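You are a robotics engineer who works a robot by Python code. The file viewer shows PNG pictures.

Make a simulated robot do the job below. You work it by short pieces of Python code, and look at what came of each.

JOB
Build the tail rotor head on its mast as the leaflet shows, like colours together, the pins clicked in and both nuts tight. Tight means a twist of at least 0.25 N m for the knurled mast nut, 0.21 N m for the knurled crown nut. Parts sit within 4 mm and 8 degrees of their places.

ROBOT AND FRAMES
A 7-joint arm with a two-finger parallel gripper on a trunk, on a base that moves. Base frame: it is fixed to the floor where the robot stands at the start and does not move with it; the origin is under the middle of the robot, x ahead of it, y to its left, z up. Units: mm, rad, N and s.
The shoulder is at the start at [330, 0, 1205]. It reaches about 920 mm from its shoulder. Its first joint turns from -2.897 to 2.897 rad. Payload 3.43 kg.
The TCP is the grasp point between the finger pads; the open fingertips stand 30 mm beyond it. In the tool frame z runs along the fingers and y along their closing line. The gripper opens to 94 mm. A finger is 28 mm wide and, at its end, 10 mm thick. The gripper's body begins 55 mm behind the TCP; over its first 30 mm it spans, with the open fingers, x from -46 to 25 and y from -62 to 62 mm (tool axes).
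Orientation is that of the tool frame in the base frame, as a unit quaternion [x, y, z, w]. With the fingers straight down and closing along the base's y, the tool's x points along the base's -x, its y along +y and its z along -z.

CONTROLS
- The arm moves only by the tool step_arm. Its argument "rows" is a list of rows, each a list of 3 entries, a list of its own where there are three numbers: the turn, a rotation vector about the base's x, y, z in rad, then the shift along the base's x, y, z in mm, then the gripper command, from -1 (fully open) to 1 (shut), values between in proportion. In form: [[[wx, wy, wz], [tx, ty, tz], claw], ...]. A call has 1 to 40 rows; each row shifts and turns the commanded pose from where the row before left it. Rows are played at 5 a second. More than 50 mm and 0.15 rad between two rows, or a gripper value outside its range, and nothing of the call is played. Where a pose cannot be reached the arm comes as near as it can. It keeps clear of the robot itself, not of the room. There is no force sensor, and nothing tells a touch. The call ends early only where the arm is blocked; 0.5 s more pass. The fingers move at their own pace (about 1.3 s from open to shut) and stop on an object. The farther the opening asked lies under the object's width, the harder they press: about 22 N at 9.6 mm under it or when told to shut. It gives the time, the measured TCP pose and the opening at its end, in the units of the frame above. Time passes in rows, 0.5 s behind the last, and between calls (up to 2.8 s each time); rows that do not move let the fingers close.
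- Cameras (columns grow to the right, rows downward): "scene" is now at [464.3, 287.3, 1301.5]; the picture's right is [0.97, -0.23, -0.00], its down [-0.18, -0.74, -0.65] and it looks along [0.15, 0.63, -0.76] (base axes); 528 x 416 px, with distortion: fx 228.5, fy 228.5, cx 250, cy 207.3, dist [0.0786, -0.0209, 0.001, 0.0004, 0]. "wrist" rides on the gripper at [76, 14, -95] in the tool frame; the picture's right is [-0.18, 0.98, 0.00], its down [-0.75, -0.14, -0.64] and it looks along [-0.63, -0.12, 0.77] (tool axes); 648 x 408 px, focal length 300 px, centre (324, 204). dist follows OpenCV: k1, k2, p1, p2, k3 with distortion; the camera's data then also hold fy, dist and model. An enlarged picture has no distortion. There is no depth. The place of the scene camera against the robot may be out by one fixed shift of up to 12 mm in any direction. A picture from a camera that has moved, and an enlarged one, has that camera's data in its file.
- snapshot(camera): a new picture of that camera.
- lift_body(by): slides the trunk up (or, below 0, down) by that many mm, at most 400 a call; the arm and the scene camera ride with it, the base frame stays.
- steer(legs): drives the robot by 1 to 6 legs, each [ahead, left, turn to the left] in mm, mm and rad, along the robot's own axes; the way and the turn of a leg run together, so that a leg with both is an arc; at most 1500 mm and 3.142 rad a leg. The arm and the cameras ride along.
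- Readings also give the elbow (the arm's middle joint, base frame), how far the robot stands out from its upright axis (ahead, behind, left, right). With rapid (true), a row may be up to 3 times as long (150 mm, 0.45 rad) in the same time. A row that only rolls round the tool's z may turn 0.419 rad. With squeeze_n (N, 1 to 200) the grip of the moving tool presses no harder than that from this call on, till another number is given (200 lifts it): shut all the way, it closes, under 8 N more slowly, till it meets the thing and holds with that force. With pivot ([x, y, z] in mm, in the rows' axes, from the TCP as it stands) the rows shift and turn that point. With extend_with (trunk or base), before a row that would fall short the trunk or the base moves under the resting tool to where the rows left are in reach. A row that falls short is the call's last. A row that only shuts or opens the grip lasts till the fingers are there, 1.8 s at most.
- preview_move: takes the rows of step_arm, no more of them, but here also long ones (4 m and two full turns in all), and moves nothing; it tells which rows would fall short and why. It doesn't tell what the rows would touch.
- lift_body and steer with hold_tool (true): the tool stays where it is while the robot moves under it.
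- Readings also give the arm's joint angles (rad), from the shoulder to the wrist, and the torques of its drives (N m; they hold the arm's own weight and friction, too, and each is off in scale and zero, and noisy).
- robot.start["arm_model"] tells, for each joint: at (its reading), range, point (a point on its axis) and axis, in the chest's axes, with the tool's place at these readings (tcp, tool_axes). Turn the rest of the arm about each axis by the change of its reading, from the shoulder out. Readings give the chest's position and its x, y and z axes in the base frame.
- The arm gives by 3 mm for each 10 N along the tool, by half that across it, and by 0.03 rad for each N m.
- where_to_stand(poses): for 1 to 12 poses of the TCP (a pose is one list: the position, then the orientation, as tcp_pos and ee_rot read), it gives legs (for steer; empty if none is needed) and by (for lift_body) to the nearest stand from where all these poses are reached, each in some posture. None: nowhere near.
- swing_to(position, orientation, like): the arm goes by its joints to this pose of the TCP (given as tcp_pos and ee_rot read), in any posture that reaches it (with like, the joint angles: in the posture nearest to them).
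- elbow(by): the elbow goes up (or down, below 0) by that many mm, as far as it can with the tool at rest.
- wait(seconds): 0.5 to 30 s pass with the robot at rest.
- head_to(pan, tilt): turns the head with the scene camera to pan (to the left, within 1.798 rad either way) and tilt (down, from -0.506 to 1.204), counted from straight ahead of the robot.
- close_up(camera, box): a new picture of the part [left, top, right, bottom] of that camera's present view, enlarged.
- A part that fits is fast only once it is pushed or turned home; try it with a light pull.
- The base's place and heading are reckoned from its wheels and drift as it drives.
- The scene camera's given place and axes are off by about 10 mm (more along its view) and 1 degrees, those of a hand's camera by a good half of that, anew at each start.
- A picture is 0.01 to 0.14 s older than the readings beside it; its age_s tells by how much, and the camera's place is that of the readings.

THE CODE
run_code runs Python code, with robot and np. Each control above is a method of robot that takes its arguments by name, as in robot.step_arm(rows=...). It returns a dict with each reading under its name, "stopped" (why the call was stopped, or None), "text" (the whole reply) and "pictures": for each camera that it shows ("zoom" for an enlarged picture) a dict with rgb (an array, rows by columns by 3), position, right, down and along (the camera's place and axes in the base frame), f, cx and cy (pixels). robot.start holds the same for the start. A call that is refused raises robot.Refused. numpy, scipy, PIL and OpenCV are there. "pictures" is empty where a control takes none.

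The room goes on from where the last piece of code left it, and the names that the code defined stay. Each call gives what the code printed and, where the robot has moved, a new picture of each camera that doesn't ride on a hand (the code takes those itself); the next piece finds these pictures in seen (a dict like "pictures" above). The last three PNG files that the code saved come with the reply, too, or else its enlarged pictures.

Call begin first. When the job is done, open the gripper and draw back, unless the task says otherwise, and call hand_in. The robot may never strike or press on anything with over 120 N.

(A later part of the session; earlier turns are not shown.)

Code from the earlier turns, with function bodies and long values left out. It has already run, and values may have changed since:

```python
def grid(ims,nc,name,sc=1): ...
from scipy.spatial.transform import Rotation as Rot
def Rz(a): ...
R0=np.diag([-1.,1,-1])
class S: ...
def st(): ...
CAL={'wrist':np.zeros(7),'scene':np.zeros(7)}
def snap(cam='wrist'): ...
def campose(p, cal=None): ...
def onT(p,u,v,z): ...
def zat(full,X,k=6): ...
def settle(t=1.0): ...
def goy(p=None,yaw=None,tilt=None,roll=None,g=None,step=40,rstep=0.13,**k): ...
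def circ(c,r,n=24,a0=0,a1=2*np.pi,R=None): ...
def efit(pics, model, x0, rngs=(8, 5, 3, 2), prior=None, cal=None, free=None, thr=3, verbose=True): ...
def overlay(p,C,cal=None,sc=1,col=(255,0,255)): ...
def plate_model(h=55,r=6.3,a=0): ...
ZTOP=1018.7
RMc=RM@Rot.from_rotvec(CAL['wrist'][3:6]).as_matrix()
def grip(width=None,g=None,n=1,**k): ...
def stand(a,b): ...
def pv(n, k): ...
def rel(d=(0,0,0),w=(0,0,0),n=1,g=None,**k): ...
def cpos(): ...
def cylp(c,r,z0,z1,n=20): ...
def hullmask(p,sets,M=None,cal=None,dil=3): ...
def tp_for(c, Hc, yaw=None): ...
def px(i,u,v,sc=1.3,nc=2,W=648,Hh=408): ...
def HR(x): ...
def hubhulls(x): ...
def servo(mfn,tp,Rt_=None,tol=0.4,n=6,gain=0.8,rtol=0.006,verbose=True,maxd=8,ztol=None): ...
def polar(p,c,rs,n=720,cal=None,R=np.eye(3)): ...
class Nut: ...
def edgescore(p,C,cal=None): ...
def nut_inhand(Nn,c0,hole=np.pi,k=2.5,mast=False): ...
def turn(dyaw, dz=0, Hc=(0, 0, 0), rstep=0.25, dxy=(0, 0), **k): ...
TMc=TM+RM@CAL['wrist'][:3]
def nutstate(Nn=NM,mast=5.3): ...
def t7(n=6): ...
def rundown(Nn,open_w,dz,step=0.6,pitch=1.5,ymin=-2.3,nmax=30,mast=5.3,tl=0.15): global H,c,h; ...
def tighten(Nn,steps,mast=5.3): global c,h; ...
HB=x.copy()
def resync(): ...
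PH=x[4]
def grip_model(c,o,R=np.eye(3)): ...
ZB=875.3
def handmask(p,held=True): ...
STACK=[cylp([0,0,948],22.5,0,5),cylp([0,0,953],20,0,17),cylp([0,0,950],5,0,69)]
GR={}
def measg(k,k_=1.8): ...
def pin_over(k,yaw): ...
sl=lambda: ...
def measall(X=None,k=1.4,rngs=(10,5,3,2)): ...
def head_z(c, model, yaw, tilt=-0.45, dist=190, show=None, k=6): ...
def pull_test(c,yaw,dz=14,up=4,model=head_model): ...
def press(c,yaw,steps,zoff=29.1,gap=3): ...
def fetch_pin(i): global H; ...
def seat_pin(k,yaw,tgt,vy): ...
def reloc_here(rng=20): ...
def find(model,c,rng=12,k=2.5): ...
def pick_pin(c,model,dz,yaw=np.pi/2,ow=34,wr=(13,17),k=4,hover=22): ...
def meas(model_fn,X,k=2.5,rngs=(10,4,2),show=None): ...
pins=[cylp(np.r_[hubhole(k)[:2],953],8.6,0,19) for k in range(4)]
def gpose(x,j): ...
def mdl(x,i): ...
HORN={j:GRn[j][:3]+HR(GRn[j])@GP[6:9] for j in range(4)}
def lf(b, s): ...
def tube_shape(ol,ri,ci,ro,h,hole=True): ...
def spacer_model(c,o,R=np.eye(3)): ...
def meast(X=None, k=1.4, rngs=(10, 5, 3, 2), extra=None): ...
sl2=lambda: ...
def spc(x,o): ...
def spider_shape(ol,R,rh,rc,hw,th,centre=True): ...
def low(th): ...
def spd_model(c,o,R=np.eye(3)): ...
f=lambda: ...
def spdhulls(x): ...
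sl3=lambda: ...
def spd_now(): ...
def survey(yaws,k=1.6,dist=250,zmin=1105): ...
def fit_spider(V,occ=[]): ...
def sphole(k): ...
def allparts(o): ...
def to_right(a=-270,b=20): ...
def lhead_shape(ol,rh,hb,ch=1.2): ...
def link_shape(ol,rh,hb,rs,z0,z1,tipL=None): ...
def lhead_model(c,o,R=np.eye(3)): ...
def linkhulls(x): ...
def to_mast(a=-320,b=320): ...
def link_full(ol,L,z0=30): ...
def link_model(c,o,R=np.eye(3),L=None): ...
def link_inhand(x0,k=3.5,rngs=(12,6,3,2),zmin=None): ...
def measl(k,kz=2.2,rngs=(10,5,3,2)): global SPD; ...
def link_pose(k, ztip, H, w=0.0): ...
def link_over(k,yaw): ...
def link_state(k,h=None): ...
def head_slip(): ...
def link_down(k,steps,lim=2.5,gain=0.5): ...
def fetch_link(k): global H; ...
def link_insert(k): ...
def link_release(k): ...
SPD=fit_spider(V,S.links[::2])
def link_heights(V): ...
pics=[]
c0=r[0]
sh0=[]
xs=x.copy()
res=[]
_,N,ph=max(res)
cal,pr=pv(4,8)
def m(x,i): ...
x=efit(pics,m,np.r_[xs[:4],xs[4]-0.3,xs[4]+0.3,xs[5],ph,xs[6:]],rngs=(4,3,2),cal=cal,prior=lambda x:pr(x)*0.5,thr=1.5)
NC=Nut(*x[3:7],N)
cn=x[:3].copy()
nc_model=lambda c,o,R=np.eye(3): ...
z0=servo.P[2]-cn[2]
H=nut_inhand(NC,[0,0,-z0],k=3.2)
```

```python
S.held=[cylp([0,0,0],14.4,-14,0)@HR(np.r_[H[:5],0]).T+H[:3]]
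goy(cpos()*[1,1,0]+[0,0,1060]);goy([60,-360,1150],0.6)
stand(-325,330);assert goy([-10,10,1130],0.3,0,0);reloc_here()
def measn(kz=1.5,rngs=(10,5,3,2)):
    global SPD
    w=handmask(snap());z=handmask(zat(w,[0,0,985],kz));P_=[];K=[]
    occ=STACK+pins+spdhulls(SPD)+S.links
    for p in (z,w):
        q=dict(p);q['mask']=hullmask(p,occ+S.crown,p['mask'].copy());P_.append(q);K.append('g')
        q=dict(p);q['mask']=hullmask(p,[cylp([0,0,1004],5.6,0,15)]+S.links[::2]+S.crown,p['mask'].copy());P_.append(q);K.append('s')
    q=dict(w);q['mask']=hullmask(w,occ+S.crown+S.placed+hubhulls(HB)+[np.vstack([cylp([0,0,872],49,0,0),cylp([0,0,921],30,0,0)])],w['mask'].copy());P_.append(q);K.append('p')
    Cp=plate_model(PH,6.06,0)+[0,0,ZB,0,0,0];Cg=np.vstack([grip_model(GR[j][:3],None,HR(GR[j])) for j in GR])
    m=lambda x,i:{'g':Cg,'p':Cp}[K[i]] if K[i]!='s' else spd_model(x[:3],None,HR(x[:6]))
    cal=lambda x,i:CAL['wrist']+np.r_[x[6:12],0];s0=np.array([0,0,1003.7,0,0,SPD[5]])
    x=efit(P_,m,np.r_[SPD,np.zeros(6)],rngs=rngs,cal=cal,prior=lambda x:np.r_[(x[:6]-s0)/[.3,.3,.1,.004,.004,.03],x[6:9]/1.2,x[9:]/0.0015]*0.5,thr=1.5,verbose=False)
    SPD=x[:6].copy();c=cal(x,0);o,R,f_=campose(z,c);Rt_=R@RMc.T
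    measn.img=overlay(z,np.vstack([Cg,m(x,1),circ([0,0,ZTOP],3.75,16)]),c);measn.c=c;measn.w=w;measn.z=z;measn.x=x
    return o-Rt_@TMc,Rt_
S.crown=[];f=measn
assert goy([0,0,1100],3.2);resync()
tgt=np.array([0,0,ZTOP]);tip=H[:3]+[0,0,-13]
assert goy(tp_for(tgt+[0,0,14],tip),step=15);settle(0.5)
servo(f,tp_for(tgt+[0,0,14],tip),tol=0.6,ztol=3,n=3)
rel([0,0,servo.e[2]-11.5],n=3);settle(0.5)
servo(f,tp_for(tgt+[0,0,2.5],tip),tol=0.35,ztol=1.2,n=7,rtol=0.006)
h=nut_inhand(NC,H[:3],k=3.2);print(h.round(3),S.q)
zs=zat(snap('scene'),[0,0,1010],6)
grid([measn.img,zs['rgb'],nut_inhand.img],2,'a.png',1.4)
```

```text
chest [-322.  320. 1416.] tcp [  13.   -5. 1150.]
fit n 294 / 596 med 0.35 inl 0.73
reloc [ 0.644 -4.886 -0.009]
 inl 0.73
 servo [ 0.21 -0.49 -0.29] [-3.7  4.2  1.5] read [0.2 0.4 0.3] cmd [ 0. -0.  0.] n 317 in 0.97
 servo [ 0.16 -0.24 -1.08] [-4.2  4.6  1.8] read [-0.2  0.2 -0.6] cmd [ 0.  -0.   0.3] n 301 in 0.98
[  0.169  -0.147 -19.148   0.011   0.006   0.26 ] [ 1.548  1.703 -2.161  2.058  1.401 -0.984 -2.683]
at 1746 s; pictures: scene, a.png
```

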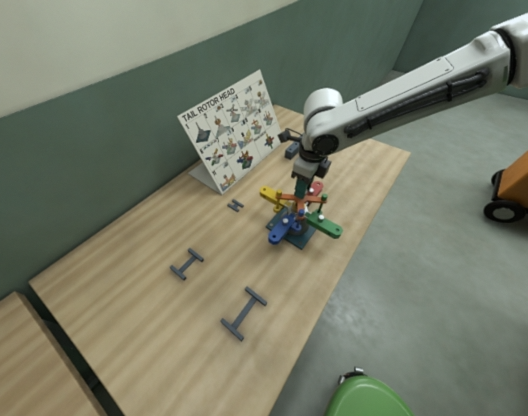

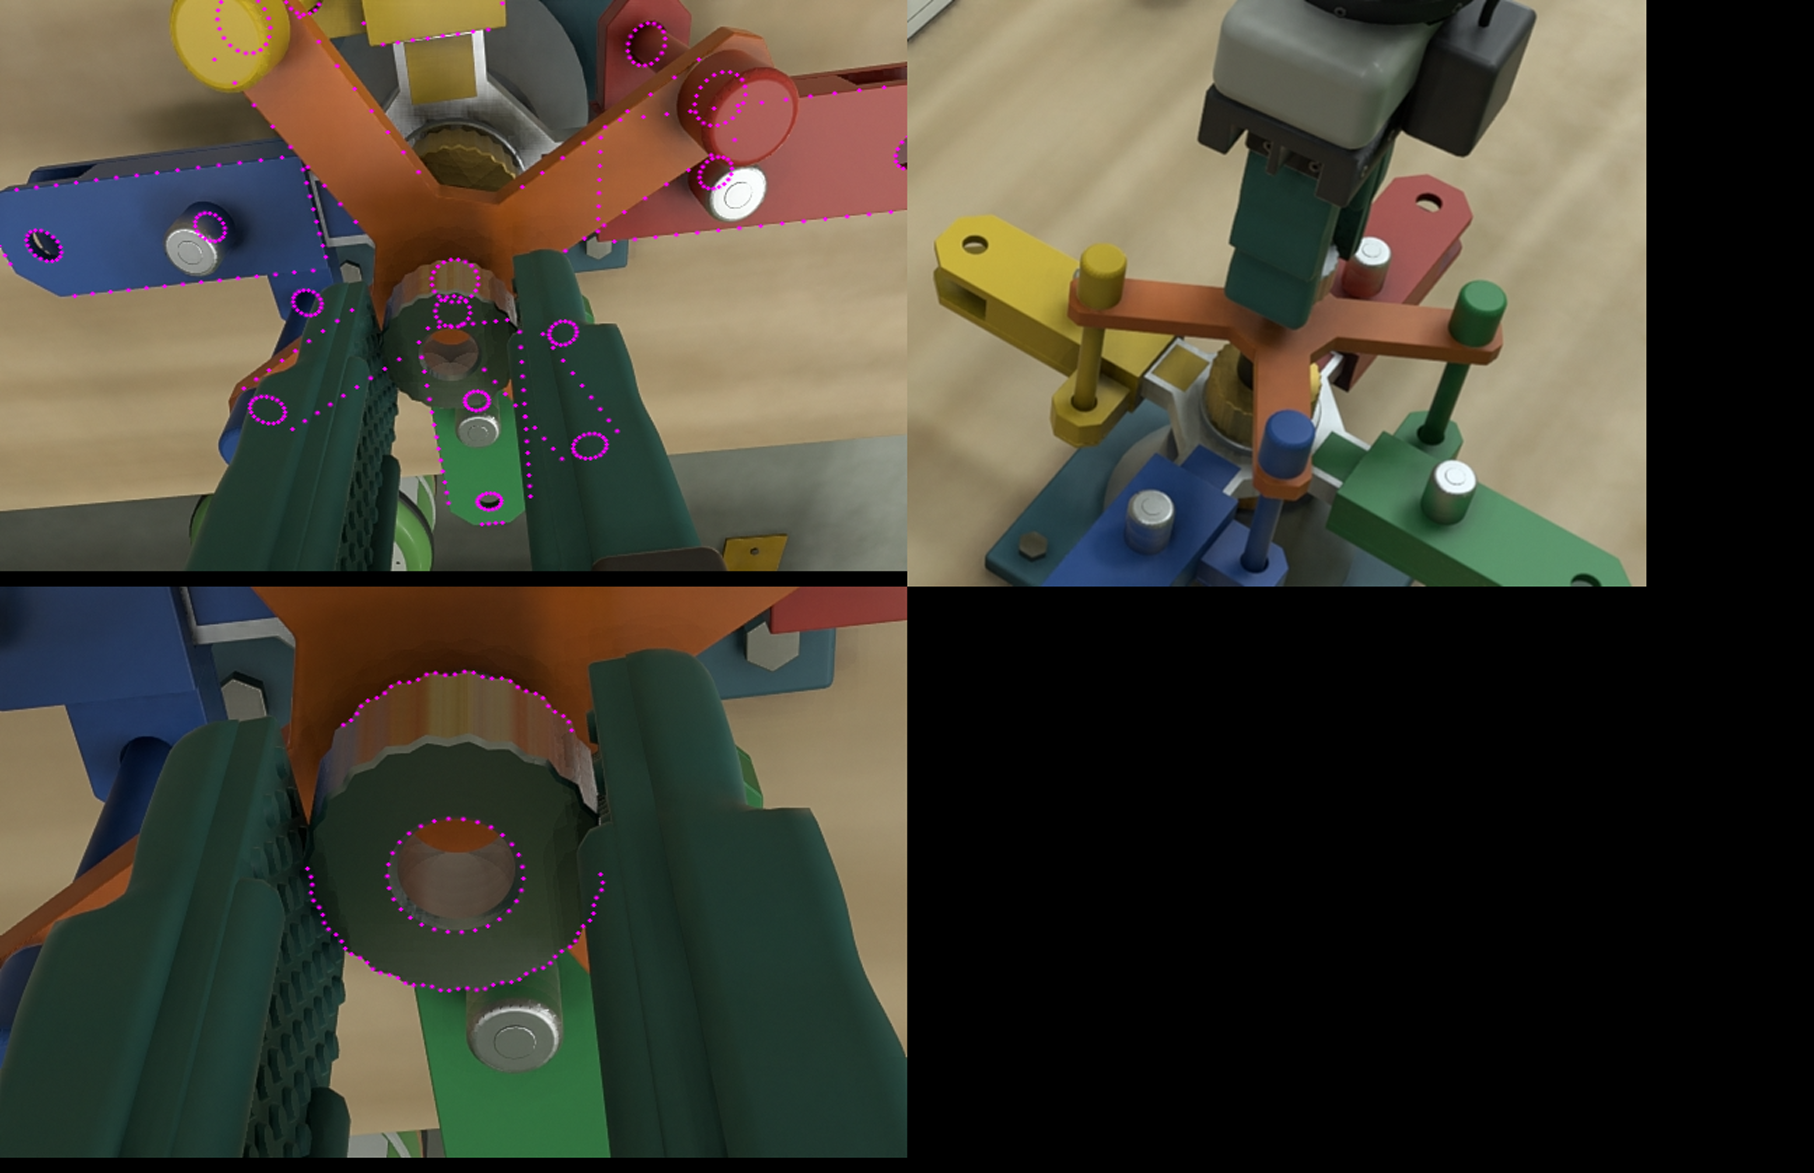

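```python
H=h.copy()
def nstate():
    P,R=f();h=nut_inhand(NC,H[:3],hole=2.0,k=3.2,mast=0.1 if False else False);c=P+R@R0@h[:3]
    ty=Rot.from_matrix(R@R0).as_euler('ZYX')[0];ty+=2*np.pi*np.round((S.yaw-ty)/(2*np.pi));nutstate.ty=ty;nstate.P=P
    print('yaw %.3f'%ty,'nut',c.round(2),'hand',h.round(3),'tcp-cmd',(P-cpos()).round(1),'w',S.w,'tau',S.tau.round(2),'spd %.2f'%np.degrees(SPD[5]));return c,h
c,h=nstate();e0=nstate.P[2]-cpos()[2]
for dz in (2,2,1.5,1.5,1.5,1.5,1.5,1.5):
    corr=np.where((np.abs(c[:2])>0.3)&(np.abs(c[:2])<1.5),-c[:2]*0.5,0)
    rel(np.r_[corr,-dz],n=2);c,h=nstate()
    if nstate.P[2]-cpos()[2]-e0>1.6 or h[2]-H[2]>0.9: print('resting');break
grid([measn.img,nut_inhand.img],2,'a.png',1.4)
```

```text
yaw 3.198 nut [   0.07    0.38 1036.  ] hand [  0.163  -0.16  -19.078   0.015   0.007   0.001] tcp-cmd [-0.2  0.2  1.4] w 27.0 tau [ 0.   21.95  7.72 -1.05 -0.9   0.02  0.02] spd 29.68
yaw 3.198 nut [   0.26    0.21 1034.59] hand [  0.165  -0.167 -19.056   0.016   0.009   0.002] tcp-cmd [0.  0.3 1.9] w 27.0 tau [-0.04 21.28  7.71 -1.05 -1.04  0.12  0.05] spd 29.77
yaw 3.198 nut [   0.55   -0.3  1032.04] hand [  0.162  -0.156 -19.028   0.014   0.01    0.002] tcp-cmd [ 0.3 -0.2  1.4] w 27.0 tau [-0.07 21.19  7.54 -1.34 -1.01  0.11  0.  ] spd 29.73
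yaw 3.198 nut [  -0.02    0.86 1031.29] hand [  0.157  -0.161 -19.024   0.014   0.01    0.003] tcp-cmd [0.  0.9 2.1] w 27.0 tau [ 0.88 21.6   7.29 -0.6  -0.8   0.05 -0.02] spd 29.74
yaw 3.198 nut [  -0.5     0.1  1029.17] hand [  0.147  -0.172 -19.027   0.017   0.009   0.003] tcp-cmd [-0.5  0.6  1.5] w 27.0 tau [-0.31 20.95  7.64 -1.   -0.93 -0.08 -0.02] spd 29.72
yaw 3.198 nut [  -0.19   -0.02 1027.39] hand [  0.14   -0.165 -19.      0.016   0.009   0.004] tcp-cmd [-0.4  0.5  1.2] w 27.0 tau [ 0.07 20.94  7.41 -1.17 -1.05  0.12  0.03] spd 29.73
yaw 3.199 nut [  -0.42    0.52 1026.09] hand [  0.131  -0.161 -18.994   0.015   0.009   0.003] tcp-cmd [-0.7  1.   1.4] w 27.0 tau [ 1.05 20.99  7.16 -0.58 -0.83  0.13  0.03] spd 29.78
yaw 3.198 nut [   0.1    -0.01 1023.58] hand [ -0.126  -0.161 -19.45    0.012   0.008   0.252] tcp-cmd [-0.6  0.7  0.8] w 27.0 tau [-0.51 21.95  8.04 -0.28 -0.89 -0.03  0.06] spd 29.78
yaw 3.199 nut [   0.12   -0.03 1023.6 ] hand [ -0.138  -0.171 -19.426   0.012   0.008   0.252] tcp-cmd [-0.6  0.7  2.3] w 27.0 tau [-0.03 19.65  6.64 -1.26 -0.81  0.22 -0.06] spd 29.75
at 1751 s; pictures: scene, a.png
```

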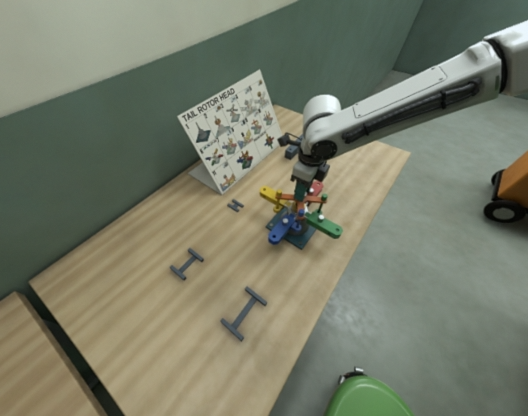

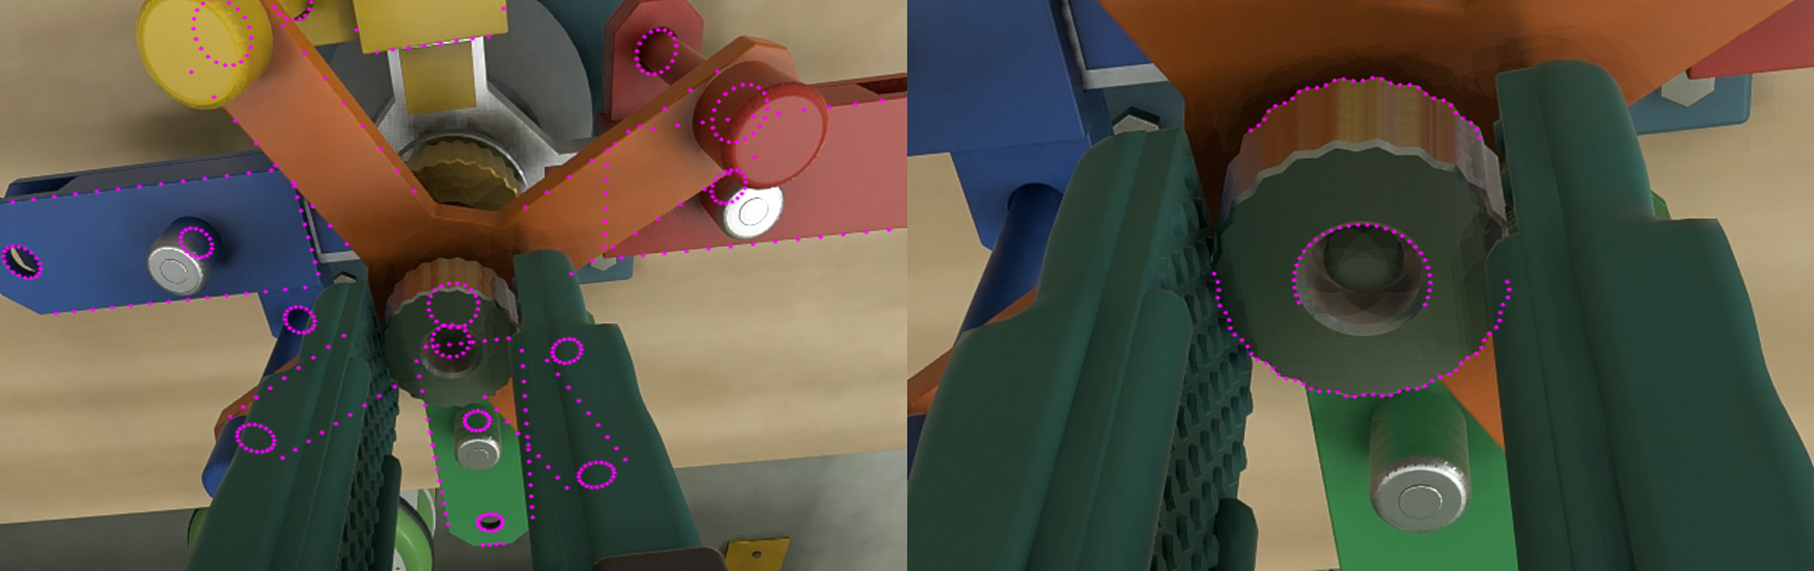

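```python
H=h.copy();rel([0,0,0.4])
c,h=nutstate(NC,False)
r=rundown(NC,38,19.5,step=0.6,pitch=1.5,nmax=9,mast=False,tl=0.13);print(r)
grid([measn.img,nut_inhand.img],2,'a.png',1.4)
```

```text
yaw 3.199 lag -0.0014 nut [   0.17   -0.05 1023.67] hand [ -0.181  -0.145 -19.351   0.016   0.01    0.254] tcp-cmd [-0.6  0.7  1.9] w 27.0 t7 0.04 q7 -2.681
yaw 2.603 lag 0.0025 nut [  -0.1     0.22 1023.48] hand [ -0.087  -0.004 -19.457  -0.002   0.015   0.245] tcp-cmd [-0.8  1.3  2. ] w 27.0 t7 0.12 q7 -2.091
yaw 2.002 lag 0.0023 nut [   0.07   -0.14 1022.64] hand [ -0.124  -0.033 -19.863  -0.008  -0.015   0.243] tcp-cmd [-0.6  1.   1.7] w 27.0 t7 0.09 q7 -1.501
yaw 1.404 lag 0.0036 nut [  -0.     -0.08 1022.79] hand [ -0.004  -0.15  -19.51    0.008   0.013   0.251] tcp-cmd [-0.7  1.   1.6] w 27.0 t7 0.07 q7 -0.913
yaw 0.804 lag 0.0036 nut [  -0.19   -0.27 1022.86] hand [ -0.016  -0.01  -19.43   -0.002   0.014  -0.012] tcp-cmd [-0.7  0.8  1.8] w 27.0 t7 0.03 q7 -0.33
yaw 0.204 lag 0.0044 nut [  -0.21    0.09 1022.56] hand [ -0.006  -0.081 -19.533   0.002   0.012   0.247] tcp-cmd [-0.7  1.2  1.7] w 27.0 t7 0.06 q7 0.253
yaw -0.401 lag -0.0013 nut [   0.01    0.11 1022.49] hand [ -0.021   0.056 -19.373  -0.007   0.016   0.25 ] tcp-cmd [-0.4  1.   1.6] w 27.0 t7 -0.03 q7 0.829
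yaw -0.998 lag 0.0024 nut [   0.23   -0.05 1022.31] hand [  0.045  -0.034 -19.477  -0.001   0.015  -0.01 ] tcp-cmd [-0.2  0.9  1.7] w 27.0 t7 0.02 q7 1.405
yaw -1.603 lag -0.0030 nut [   0.05    0.17 1021.93] hand [ -0.081  -0.073 -19.594   0.004  -0.012  -0.006] tcp-cmd [-0.3  1.   1.6] w 27.0 t7 0.04 q7 1.983
yaw -2.201 lag -0.0013 nut [  -0.03    0.2  1021.79] hand [ -0.062  -0.087 -19.647  -0.002  -0.01   -0.006] tcp-cmd [-0.5  1.   1.6] w 27.0 t7 0.04 q7 2.553
False
at 1760 s; pictures: scene, a.png
```

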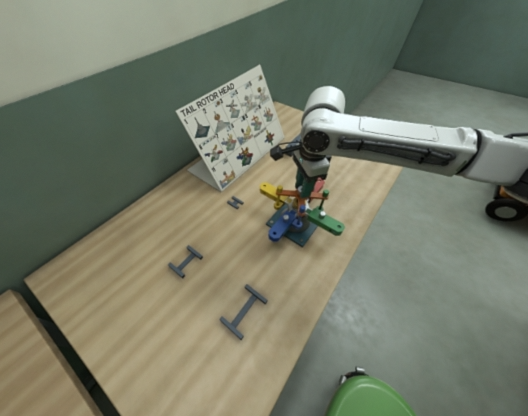

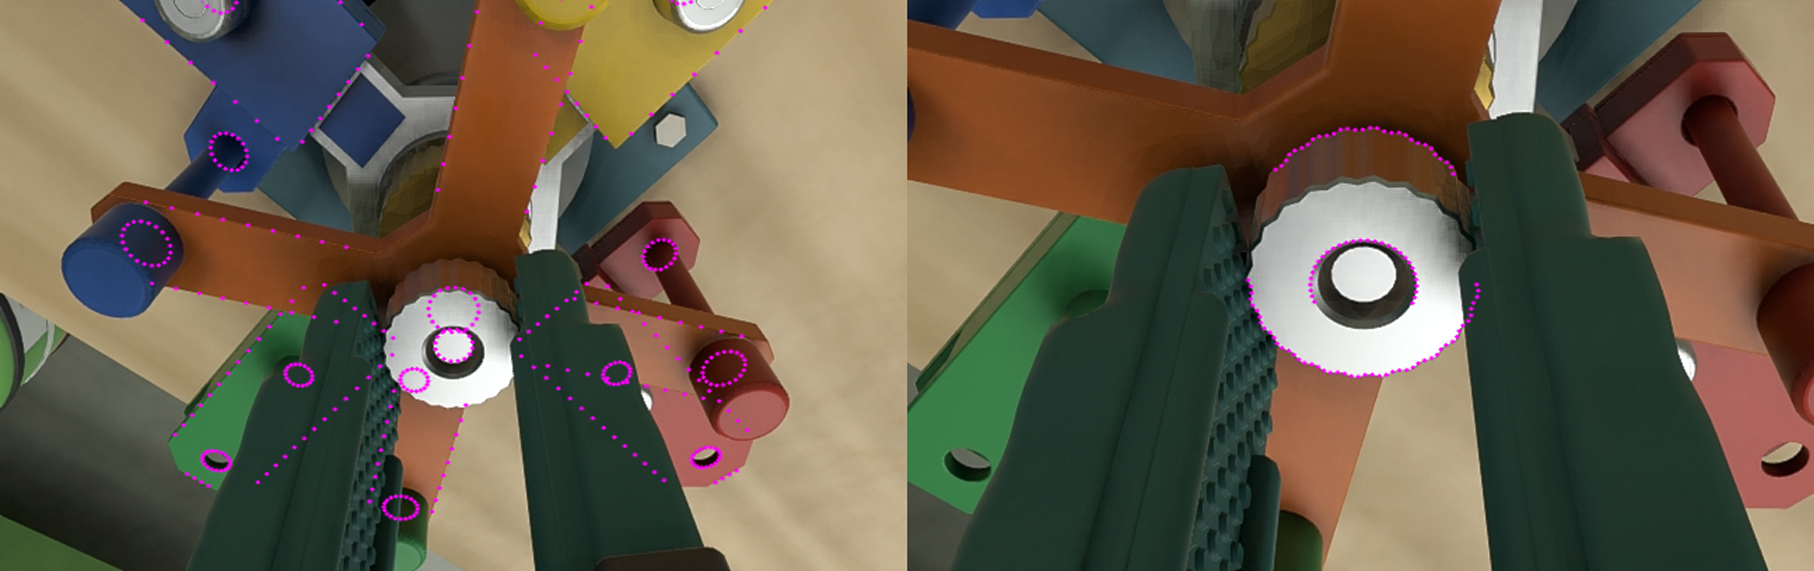

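```python
r=rundown(NC,38,19.5,step=0.6,pitch=1.5,nmax=27,mast=False,tl=0.14);print(r)
zs=zat(snap('scene'),[0,0,1010],6)
grid([measn.img,nut_inhand.img,zs['rgb']],3,'a.png',1)
```

```text
regrip [-0.27  0.27 -0.66]
yaw 3.300 lag -0.0003 nut [   0.11   -0.07 1022.26] hand [  0.366  -0.125 -19.543   0.006   0.011   0.253] tcp-cmd [-0.1  0.8  2. ] w 26.5 t7 -0.01 q7 -2.786
yaw 2.697 lag -0.0029 nut [  -0.14    0.3  1021.95] hand [  0.417  -0.049 -19.622   0.      0.014  -0.012] tcp-cmd [-0.4  1.1  1.9] w 26.5 t7 -0.01 q7 -2.19
yaw 2.098 lag -0.0023 nut [  -0.1    -0.12 1021.59] hand [  0.484  -0.065 -19.771  -0.003   0.012   0.249] tcp-cmd [-0.5  0.4  1.8] w 26.5 t7 0.1 q7 -1.595
yaw 1.497 lag -0.0033 nut [  -0.1    -0.27 1021.4 ] hand [  0.209  -0.077 -19.789  -0.006  -0.022   0.246] tcp-cmd [-0.7  0.6  1.8] w 26.5 t7 0.09 q7 -1.002
yaw 0.896 lag -0.0039 nut [  -0.16    0.07 1021.21] hand [  0.449  -0.004 -19.613   0.001   0.013  -0.012] tcp-cmd [-0.9  0.7  1.6] w 26.5 t7 0.11 q7 -0.417
yaw 0.297 lag -0.0035 nut [  -0.21    0.11 1021.3 ] hand [  0.461  -0.082 -19.735   0.002   0.011   0.252] tcp-cmd [-1.1  1.1  1.9] w 26.5 t7 0.0 q7 0.166
yaw -0.303 lag -0.0028 nut [  -0.15    0.1  1021.23] hand [  0.421  -0.008 -19.639  -0.002   0.013  -0.011] tcp-cmd [-1.   1.2  1.9] w 26.5 t7 -0.05 q7 0.745
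yaw -0.903 lag -0.0026 nut [   0.13   -0.03 1021.06] hand [  0.47   -0.107 -19.702   0.001   0.015   0.249] tcp-cmd [-0.5  1.3  1.9] w 26.5 t7 0.0 q7 1.328
yaw -1.499 lag 0.0011 nut [   0.06    0.22 1020.76] hand [  0.307  -0.067 -19.821   0.003  -0.013   0.252] tcp-cmd [-0.3  1.4  1.9] w 26.5 t7 0.03 q7 1.906
yaw -2.098 lag 0.0018 nut [  -0.05    0.15 1020.39] hand [  0.347  -0.082 -19.959   0.     -0.015   0.253] tcp-cmd [-0.4  1.2  1.8] w 26.5 t7 0.1 q7 2.475
  regrip [0.29 0.15 0.47]
yaw 3.297 lag -0.0026 nut [   0.07   -0.11 1020.99] hand [ -0.09   -0.111 -18.557   0.002   0.012   0.089] tcp-cmd [-1.3 -0.   3.6] w 26.7 t7 0.03 q7 -2.784
yaw 2.697 lag -0.0031 nut [  -0.15    0.41 1020.67] hand [  0.035  -0.167 -18.772   0.013   0.014   0.096] tcp-cmd [-1.4  0.5  3.7] w 26.7 t7 0.03 q7 -2.19
yaw 2.099 lag -0.0006 nut [   0.08   -0.06 1020.26] hand [  0.084  -0.107 -18.895   0.001   0.012   0.096] tcp-cmd [-1.1  0.   3.5] w 26.7 t7 -0.01 q7 -1.595
yaw 1.496 lag -0.0039 nut [  -0.07   -0.23 1019.99] hand [ -0.143  -0.04  -18.959  -0.009  -0.02    0.095] tcp-cmd [-1.2  0.1  3.5] w 26.7 t7 -0.04 q7 -1.005
yaw 0.897 lag -0.0031 nut [  -0.11    0.12 1019.9 ] hand [  0.046  -0.007 -18.747   0.      0.01    0.102] tcp-cmd [-1.2  0.4  3.3] w 26.7 t7 0.02 q7 -0.41
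yaw 0.296 lag -0.0045 nut [  -0.17    0.15 1019.98] hand [  0.024  -0.082 -18.858   0.007   0.003   0.101] tcp-cmd [-1.3  0.5  3.6] w 26.7 t7 -0.01 q7 0.18
yaw -0.307 lag -0.0067 nut [  -0.05    0.09 1019.98] hand [  0.007  -0.056 -18.81    0.001   0.007   0.112] tcp-cmd [-1.   0.4  3.7] w 26.7 t7 0.04 q7 0.777
yaw -0.903 lag -0.0026 nut [  -0.17    0.08 1020.09] hand [ -0.073  -0.101 -18.873   0.005   0.009   0.12 ] tcp-cmd [-1.1  0.2  4. ] w 26.7 t7 -0.06 q7 1.356
yaw -1.507 lag -0.0067 nut [   0.05    0.18 1019.36] hand [ -0.021  -0.089 -19.236   0.002  -0.011   0.145] tcp-cmd [-1.   0.3  3.8] w 26.6 t7 0.07 q7 1.957
yaw -2.102 lag -0.0018 nut [  -0.02    0.05 1018.95] hand [  0.689  -0.102 -19.444   0.002  -0.011   0.214] tcp-cmd [-0.7  0.7  3.8] w 26.5 t7 0.09 q7 2.541
change 0.068 -0.002
  regrip [ 0.12  0.41 -0.55]
yaw 3.296 lag -0.0037 nut [   0.03   -0.12 1019.6 ] hand [ -0.53   -0.139 -19.169   0.007   0.011   0.054] tcp-cmd [-1.3  0.1  4.8] w 27.1 t7 -0.05 q7 -2.801
yaw 2.699 lag -0.0006 nut [  -0.12    0.42 1019.35] hand [ -0.422  -0.065 -19.26    0.006   0.017   0.058] tcp-cmd [-1.3  1.1  4.8] w 27.1 t7 0.02 q7 -2.204
yaw 2.096 lag -0.0043 nut [  -0.09   -0.07 1018.99] hand [ -0.292   0.005 -19.37   -0.009   0.022   0.05 ] tcp-cmd [-1.   0.6  4.7] w 27.1 t7 0.07 q7 -1.6
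yaw 1.495 lag -0.0047 nut [   0.02   -0.   1018.84] hand [ -0.291  -0.105 -19.318   0.004   0.015   0.067] tcp-cmd [-0.8  0.8  4.7] w 27.1 t7 0.01 q7 -1.009
yaw 0.895 lag -0.0047 nut [   0.03    0.28 1018.45] hand [ -0.178  -0.016 -19.215   0.002   0.027   0.069] tcp-cmd [-0.6  1.   4.3] w 27.1 t7 -0.03 q7 -0.408
yaw 0.297 lag -0.0027 nut [  -0.32    0.06 1018.58] hand [ -0.446  -0.041 -19.472   0.001  -0.014   0.065] tcp-cmd [-0.6  0.8  4.8] w 27.1 t7 0.06 q7 0.178
yaw -0.306 lag -0.0063 nut [  -0.16    0.16 1018.45] hand [ -0.446  -0.036 -19.456   0.003  -0.012   0.074] tcp-cmd [-0.4  0.6  4.8] w 27.1 t7 -0.02 q7 0.771
yaw -0.904 lag -0.0037 nut [  -0.27    0.16 1018.52] hand [ -0.405  -0.062 -19.524   0.001  -0.012   0.071] tcp-cmd [-0.6  0.4  5.1] w 27.1 t7 -0.02 q7 1.356
yaw -1.506 lag -0.0065 nut [  -0.07    0.17 1018.08] hand [ -0.33   -0.078 -19.597   0.005  -0.009   0.076] tcp-cmd [-0.6  0.4  4.9] w 27.1 t7 0.11 q7 1.951
yaw -2.106 lag -0.0065 nut [  -0.12    0.06 1017.73] hand [ -0.277  -0.054 -19.838  -0.004  -0.014   0.083] tcp-cmd [-1.   0.2  4.9] w 27.1 t7 0.04 q7 2.534
False
at 1811 s; pictures: scene, a.png
```

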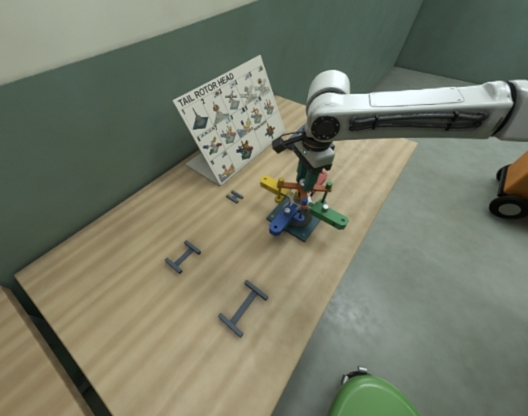

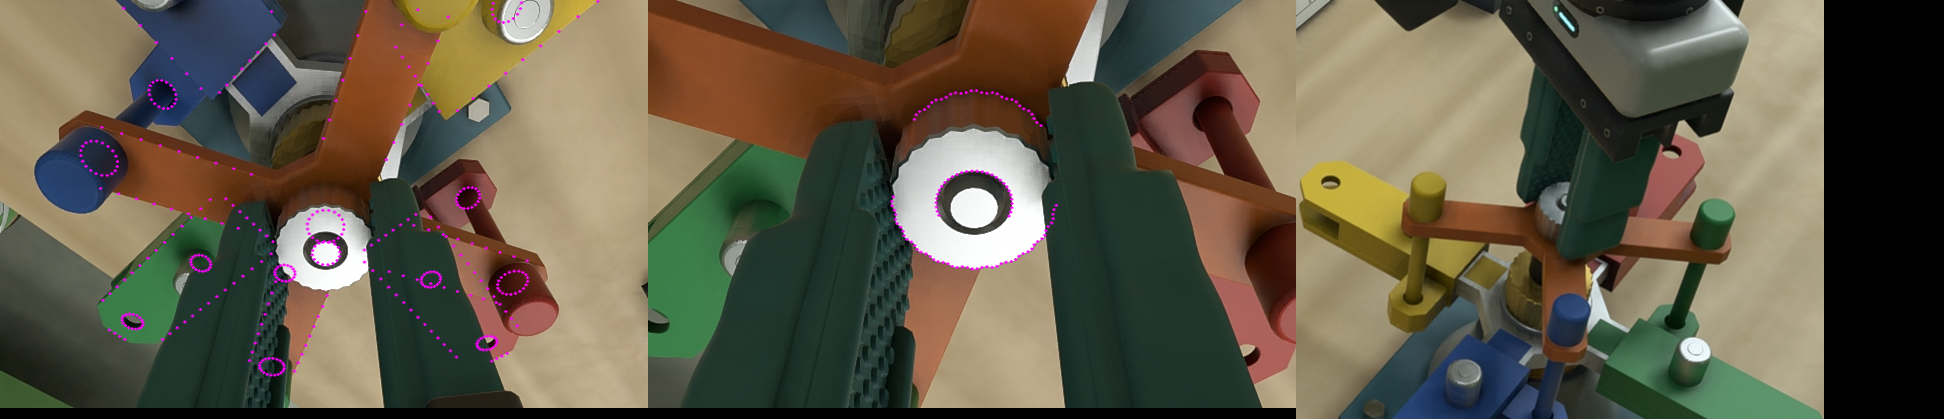

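```python
st();print(S.r['robot x, y, heading'],S.r['trunk travel left (down, up)'],S.r['head pan, tilt'])
r=rundown(NC,38,19.5,step=0.4,pitch=1.5,nmax=28,mast=False,tl=0.14);print(r)
zs=zat(snap('scene'),[0,0,1010],6)
grid([measn.img,nut_inhand.img,zs['rgb']],3,'a.png',1)
```

```text
pos [  -1.04   -1.01 1037.1 ] err [-1.76 -0.53  4.46] [ 0.0033 -0.0073 -0.0096] w 27.1 q [ 1.7   1.42 -1.84  2.09  1.3  -1.41  2.53] elbow [-339.  -48. 1300.] chest [-325.  322. 1368.]
[-392.1, 1038.1, 0.178] [-562.0, 48.0] [-0.899, 0.899]
  regrip [-0.35 -0.29  0.46]
yaw 3.294 lag -0.0058 nut [   0.08   -0.1  1018.2 ] hand [  0.669  -0.166 -19.268   0.011  -0.003   0.185] tcp-cmd [-0.5  0.3  6.1] w 26.6 t7 -0.06 q7 -2.796
yaw 2.896 lag -0.0039 nut [   0.09    0.03 1018.26] hand [  0.748  -0.133 -19.287   0.009   0.004   0.185] tcp-cmd [-0.5  0.2  6.3] w 26.6 t7 -0.01 q7 -2.398
yaw 2.497 lag -0.0034 nut [  -0.3     0.35 1017.79] hand [  0.855  -0.166 -19.353   0.015   0.011   0.189] tcp-cmd [-1.   0.2  6. ] w 26.6 t7 -0.04 q7 -1.998
yaw 2.100 lag 0.0002 nut [  -0.15    0.09 1017.57] hand [  0.921  -0.095 -19.453   0.003   0.012   0.179] tcp-cmd [-1.  -0.2  6. ] w 26.6 t7 0.04 q7 -1.602
yaw 1.701 lag 0.0005 nut [  -0.12   -0.05 1017.38] hand [  0.693  -0.093 -19.557   0.001  -0.02    0.179] tcp-cmd [-1.3 -0.2  6. ] w 26.6 t7 0.03 q7 -1.204
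yaw 1.298 lag -0.0020 nut [  -0.13   -0.34 1017.66] hand [  0.471  -0.079 -19.227  -0.004  -0.02    0.179] tcp-cmd [-1.5 -0.2  6. ] w 26.6 t7 0.05 q7 -0.805
yaw 0.900 lag -0.0001 nut [  -0.14    0.04 1017.46] hand [  0.622  -0.068 -18.969   0.005   0.018   0.178] tcp-cmd [-1.7  0.1  5.7] w 26.6 t7 0.08 q7 -0.417
yaw 0.495 lag -0.0045 nut [  -0.3     0.23 1017.73] hand [  0.571   0.022 -19.089  -0.01    0.01    0.167] tcp-cmd [-1.8  0.5  6.2] w 26.6 t7 0.07 q7 -0.021
yaw 0.096 lag -0.0043 nut [  -0.24    0.13 1017.28] hand [  0.483  -0.056 -19.432   0.005  -0.023   0.176] tcp-cmd [-1.7  0.7  6.1] w 26.6 t7 0.07 q7 0.368
yaw -0.300 lag -0.0004 nut [  -0.18    0.16 1017.41] hand [  0.325  -0.025 -19.243   0.002  -0.019   0.179] tcp-cmd [-1.4  0.7  6.2] w 26.6 t7 0.11 q7 0.749
yaw -0.704 lag -0.0042 nut [  -0.11    0.18 1017.4 ] hand [ -0.288  -0.025 -19.625   0.01   -0.022   0.074] tcp-cmd [-0.9  0.4  6.6] w 27.2 t7 0.0 q7 1.145
change -0.105 -0.008
yaw -1.098 lag 0.0016 nut [   0.11   -0.02 1016.96] hand [ -0.788  -0.099 -20.148   0.003  -0.021   0.003] tcp-cmd [-0.4 -0.4  6.8] w 26.4 t7 0.19 q7 1.527
change -0.071 0.092
yaw -1.500 lag -0.0003 nut [   0.11    0.15 1016.96] hand [ -0.73   -0.084 -20.214   0.002  -0.012   0.047] tcp-cmd [-0.9 -0.1  7. ] w 26.7 t7 0.27 q7 1.92
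change 0.044 0.135
True
at 1838 s; pictures: scene, a.png
```

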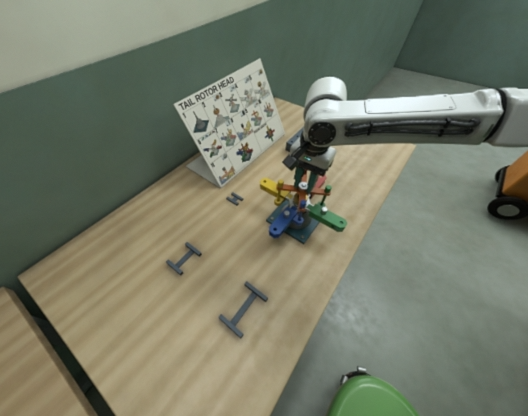

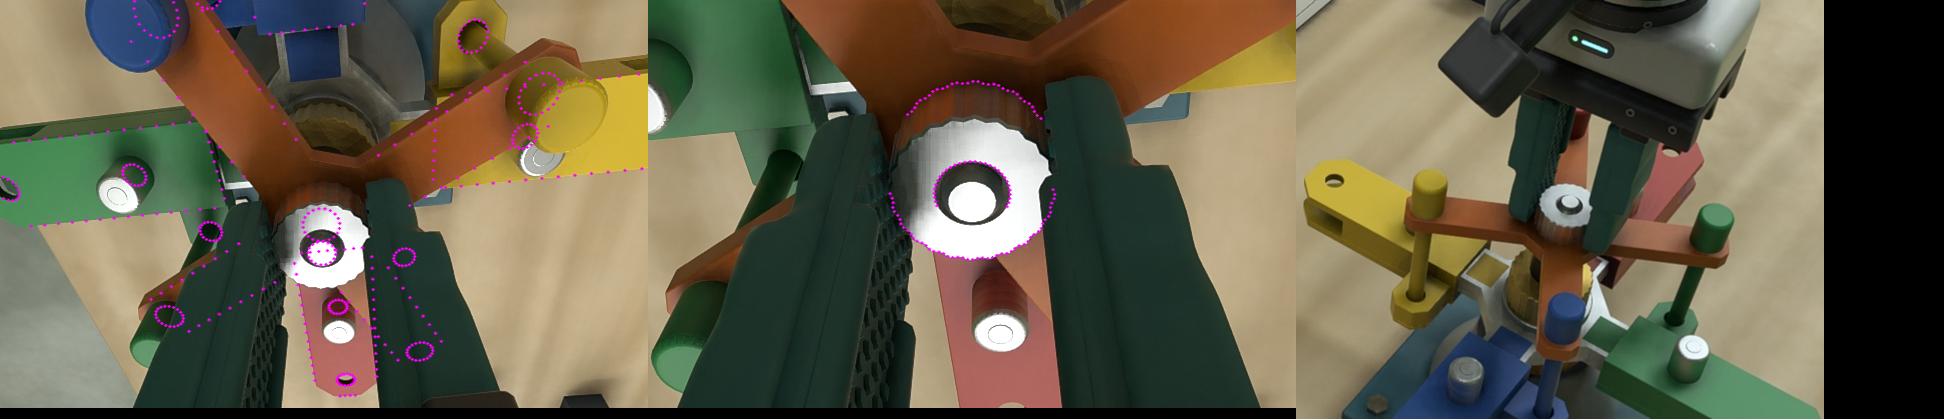

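```python
def regrip2(y0,dz=18.6,zc=1017.0):
    global H,c,h
    grip(38);S.held=[cylp([0,0,-dz],NC.r1+1,-NC.h-1,0)];rel([0,0,1]);
    turn(y0-S.yaw,0,(0,0,0),rstep=0.4);settle(0.5);resync()
    servo(f,[0,0,zc+dz],tol=0.35,ztol=0.6,rtol=0.006,n=8,verbose=False);print('  regrip',servo.e.round(2),'t7 open %.3f'%t7(5))
    grip(0);H=np.array([0,0,-dz,0,0,0.]);c,h=nutstate(NC,False);H=h.copy()
regrip2(1.5)
print('abs phase',(nutstate.ty+h[5])%(2*np.pi/24))
tighten(NC,[0.04]*10,mast=False);print('abs phase',(nutstate.ty+h[5])%(2*np.pi/24),'spd',np.degrees(SPD[5]))
```

```text
regrip [-0.03  0.22 -0.37] t7 open 0.028
yaw 1.502 lag 0.0048 nut [  -0.14   -0.18 1016.91] hand [  0.104  -0.047 -18.661   0.002  -0.014   0.179] tcp-cmd [0.2 0.9 0.4] w 26.9 t7 0.01 q7 -1.018
abs phase 0.11020716319487722
step 0.04 nut turned -0.009 total -0.009 t7 0.17 w 27.2 hand [  0.04  -0.05 -18.62]
step 0.04 nut turned -0.002 total -0.011 t7 0.15 w 27.2 hand [  0.15  -0.07 -18.69]
step 0.04 nut turned 0.001 total -0.010 t7 0.16 w 27.2 hand [  0.39  -0.19 -18.56]
step 0.04 nut turned -0.003 total -0.012 t7 0.17 w 26.7 hand [  0.39  -0.16 -18.6 ]
step 0.04 nut turned -0.004 total -0.017 t7 0.04 w 26.7 hand [  0.24  -0.05 -18.7 ]
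step 0.04 nut turned 0.001 total -0.016 t7 0.07 w 26.8 hand [  0.39  -0.05 -18.66]
step 0.04 nut turned -0.007 total -0.023 t7 0.02 w 26.6 hand [  0.64  -0.   -18.56]
step 0.04 nut turned 0.004 total -0.019 t7 0.15 w 26.6 hand [  0.83  -0.11 -18.37]
step 0.04 nut turned 0.003 total -0.016 t7 0.2 w 26.6 hand [  0.54  -0.18 -18.42]
step 0.04 nut turned -0.006 total -0.022 t7 0.23 w 26.6 hand [  0.49  -0.17 -18.14]
abs phase 0.08844167623514898 spd 26.30820259179101
at 1851 s; pictures: scene, 4767_zoom.png, 4770_zoom.png, 4772_zoom.png
```

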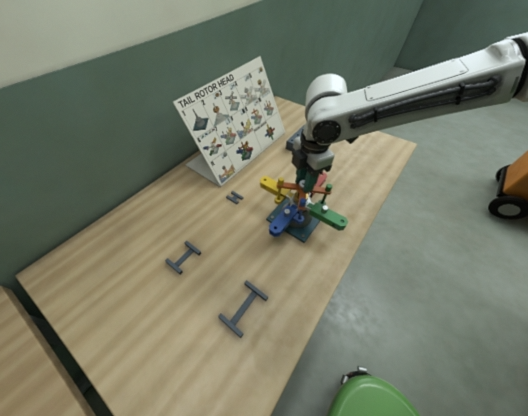

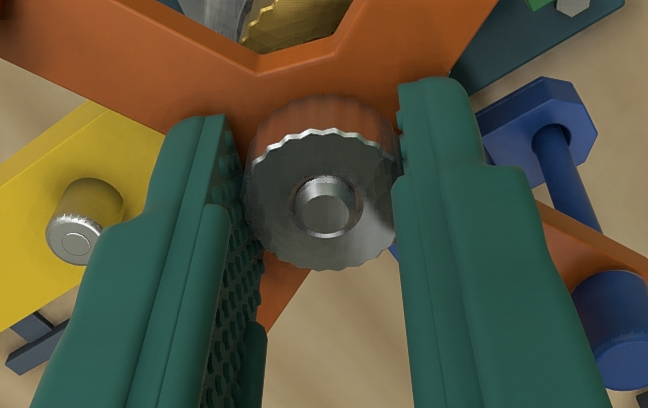

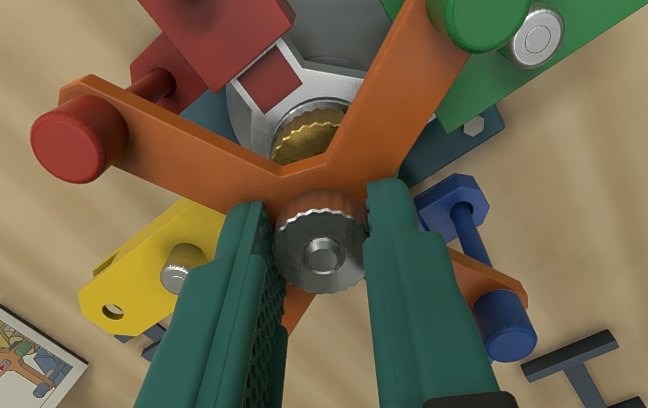

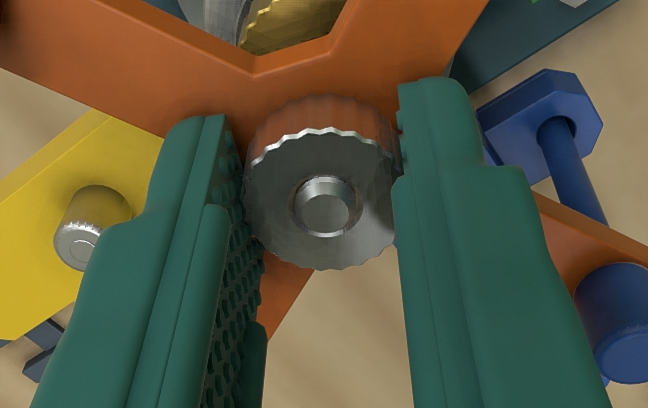

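```python
grip(38);S.held=[];rel([0,0,70],n=4);resync()
S.crown=[cylp([0,0,1003.7],14.4,0,15)]
S.links=sum([[cylp(sphole(k),10,0,19),np.vstack([cylp(sphole(k),5.5,0,0),cylp(HORN[k],5,0,0)])] for k in range(4)],[])
V=survey((1.3,2.8,-0.25,-1.8),k=1.6,zmin=1115)
SPD=fit_spider(V,S.links[::2]+S.crown);print(SPD.round(4),np.degrees(SPD[5]))
LH=link_heights(V)
for k in range(4): print(k,(LH[k]-HORN[k]).round(2))
grid([v[1]['rgb'] for v in V],2,'a.png',1.4)
```

```text
fit n 1661 / 4144 med 0.17 inl 0.96
[  -0.492    -0.1768 1003.4192   -0.0002   -0.0013    0.4502] 25.792374014177863
link 0 [  57.39   27.54 1021.84] rel hole [ 0.21 -0.16 18.35] 0.48
link 1 [ -28.34   57.72 1021.8 ] rel hole [ 0.02  0.22 18.43] 0.37
link 2 [ -58.52  -27.73 1022.09] rel hole [-0.35  0.32 18.74] 0.46
link 3 [  27.04  -58.18 1022.2 ] rel hole [-0.34 -0.32 18.73] 0.39
0 [ 2.71 -5.05 77.97]
1 [ 3.72  2.18 78.04]
2 [-3.43  4.14 78.3 ]
3 [-4.44 -2.9  78.27]
at 1869 s; pictures: scene, a.png
```

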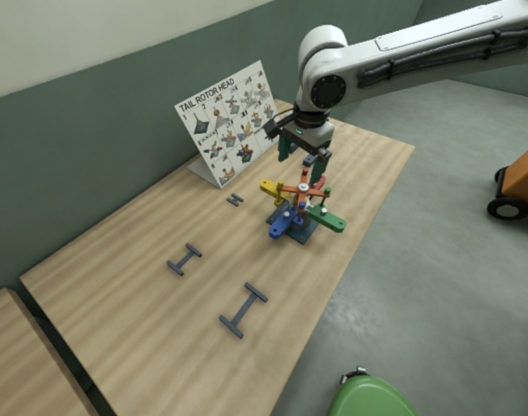

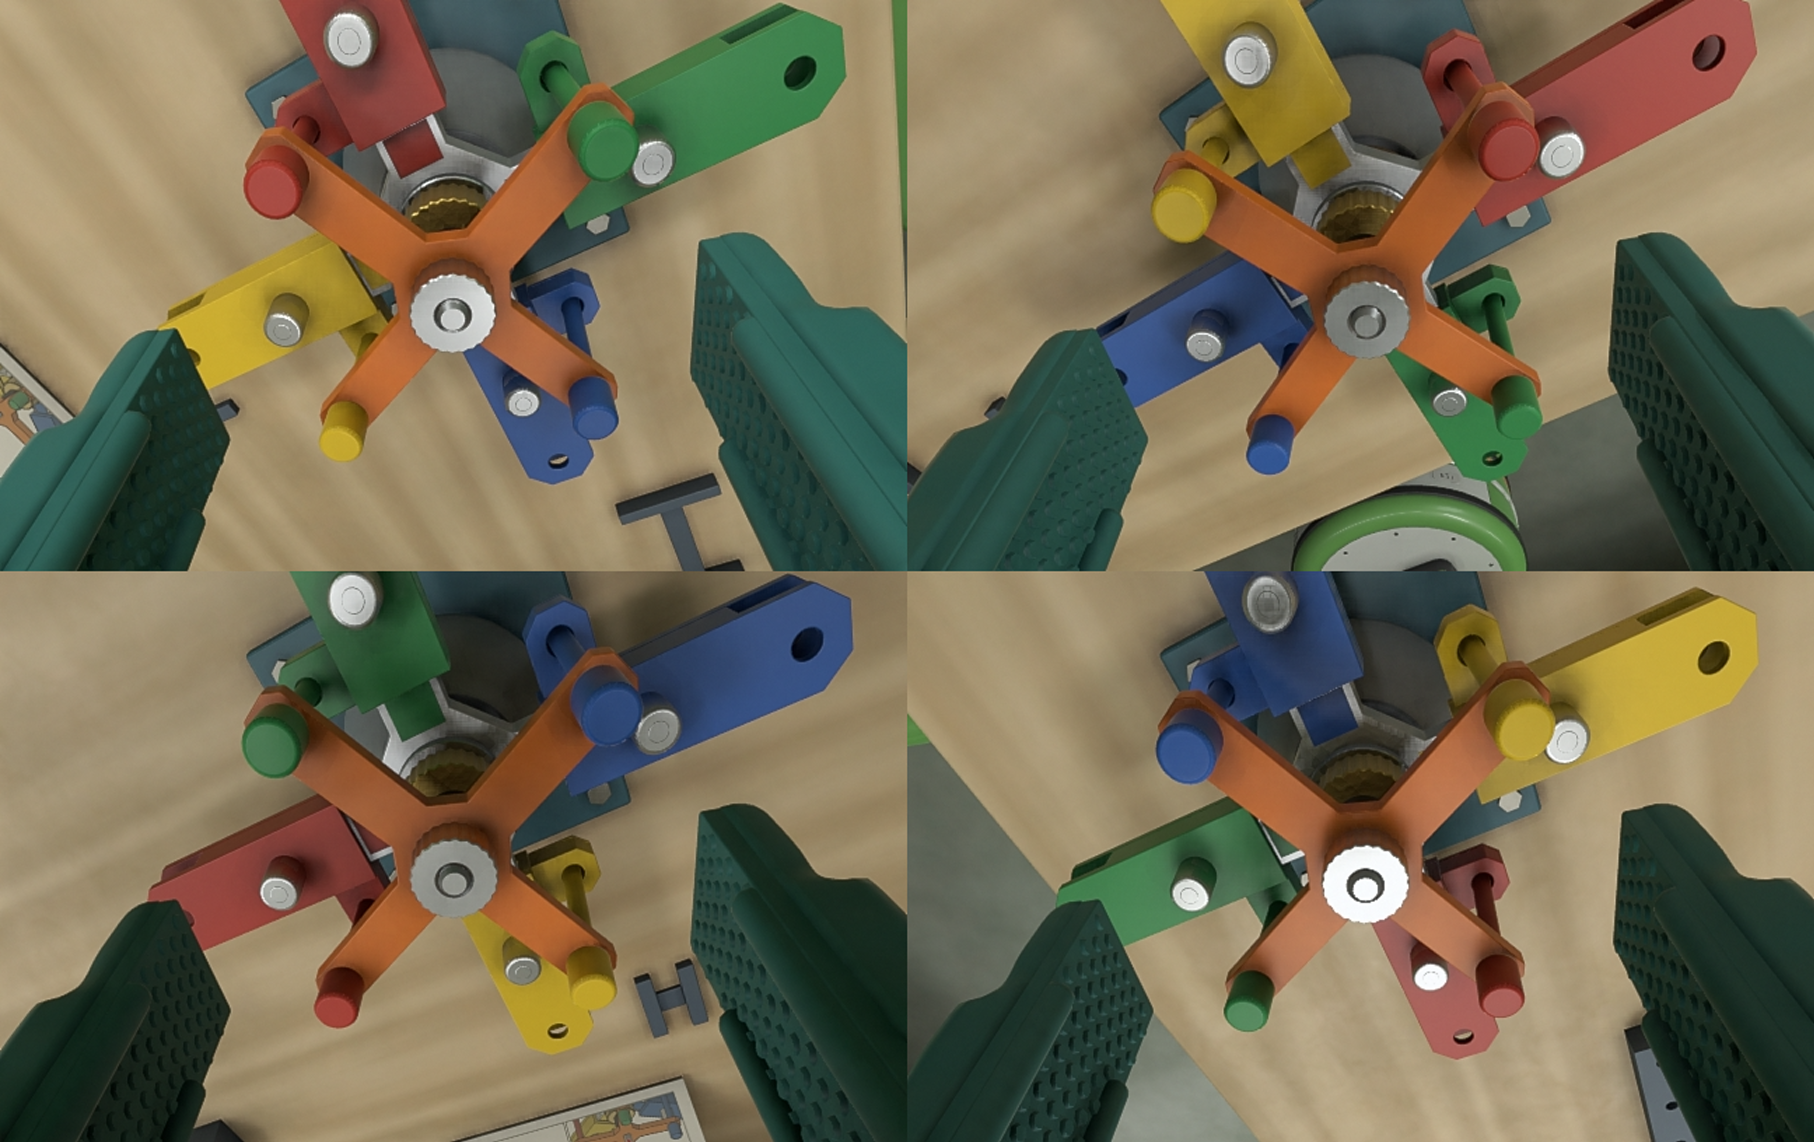

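```python
assert goy([0,0,1085],1.5,0,0,g=1-2*38/94.2);resync();assert goy([0,0,1040],step=15);settle(0.5)
S.held=[cylp([0,0,-22],NC.r1+1,-NC.h-1,0)]
servo(f,[0,0,1035.6],tol=0.35,ztol=0.6,rtol=0.006,n=8,verbose=False);print(servo.e.round(2))
grip(0);H=np.array([0,0,-18.6,0,0,0.]);c,h=nutstate(NC,False);H=h.copy();print('abs phase',(nutstate.ty+h[5])%(2*np.pi/24))
P0,_=f();z0=cpos()[2];T0=np.mean([ (settle(0.5),S.tau.copy())[1] for i in range(3)],0)
for i in range(9):
    rel([0,0,1.25],n=2);P,_=f();dz=cpos()[2]-z0;mv=P[2]-P0[2];print('cmd %.2f moved %.2f force %.1f'%(dz,mv,(dz-mv)*3.33),(S.tau-T0).round(2),S.w)
    if mv>2.5: break
for i in range(3):
    settle(1.0);P,_=f();mv=P[2]-P0[2];print('   wait moved %.2f force %.1f'%(mv,(dz-mv)*3.33),(S.tau-T0).round(2))
rel([0,0,-(dz-mv)],n=3);P,_=f();print(P-P0,(S.tau-T0).round(2))
grid([measn.img],1,'a.png',1)
```

```text
[-0.14 -0.33  0.36]
yaw 1.504 lag 0.0038 nut [  -0.1    -0.13 1016.86] hand [ -0.475  -0.071 -17.96    0.004  -0.011   0.138] tcp-cmd [-1.5  1.7 -1. ] w 26.9 t7 0.04 q7 -1.016
abs phase 0.07140765994428666
cmd 1.25 moved -0.01 force 4.2 [-0.17  0.63  1.41  0.93 -0.03  0.17  0.12] 26.9
cmd 2.50 moved 0.01 force 8.3 [ 0.26  1.74  1.63  0.4  -0.22 -0.29  0.01] 26.9
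cmd 3.75 moved 0.85 force 9.6 [ 1.17  3.91  3.18  0.5  -0.31 -0.48 -0.01] 27.1
cmd 5.00 moved 1.91 force 10.3 [ 1.16  4.71  4.01 -0.44 -0.86 -0.24  0.1 ] 26.9
cmd 6.25 moved 2.99 force 10.9 [ 1.56  4.17  3.74 -0.08 -0.65 -0.35  0.12] 27.2
   wait moved 3.10 force 10.5 [ 1.12  3.81  3.34 -0.07 -0.56 -0.33  0.07]
   wait moved 3.10 force 10.5 [ 0.46  3.73  3.34 -0.28 -0.62 -0.3   0.06]
   wait moved 3.10 force 10.5 [ 1.01  3.69  3.35  0.18 -0.57 -0.31  0.09]
[ 0.04333036 -0.25191024  3.1321834 ] [-0.11  1.59  1.67 -1.35 -0.74 -0.1   0.01]
at 1890 s; pictures: scene, a.png
```

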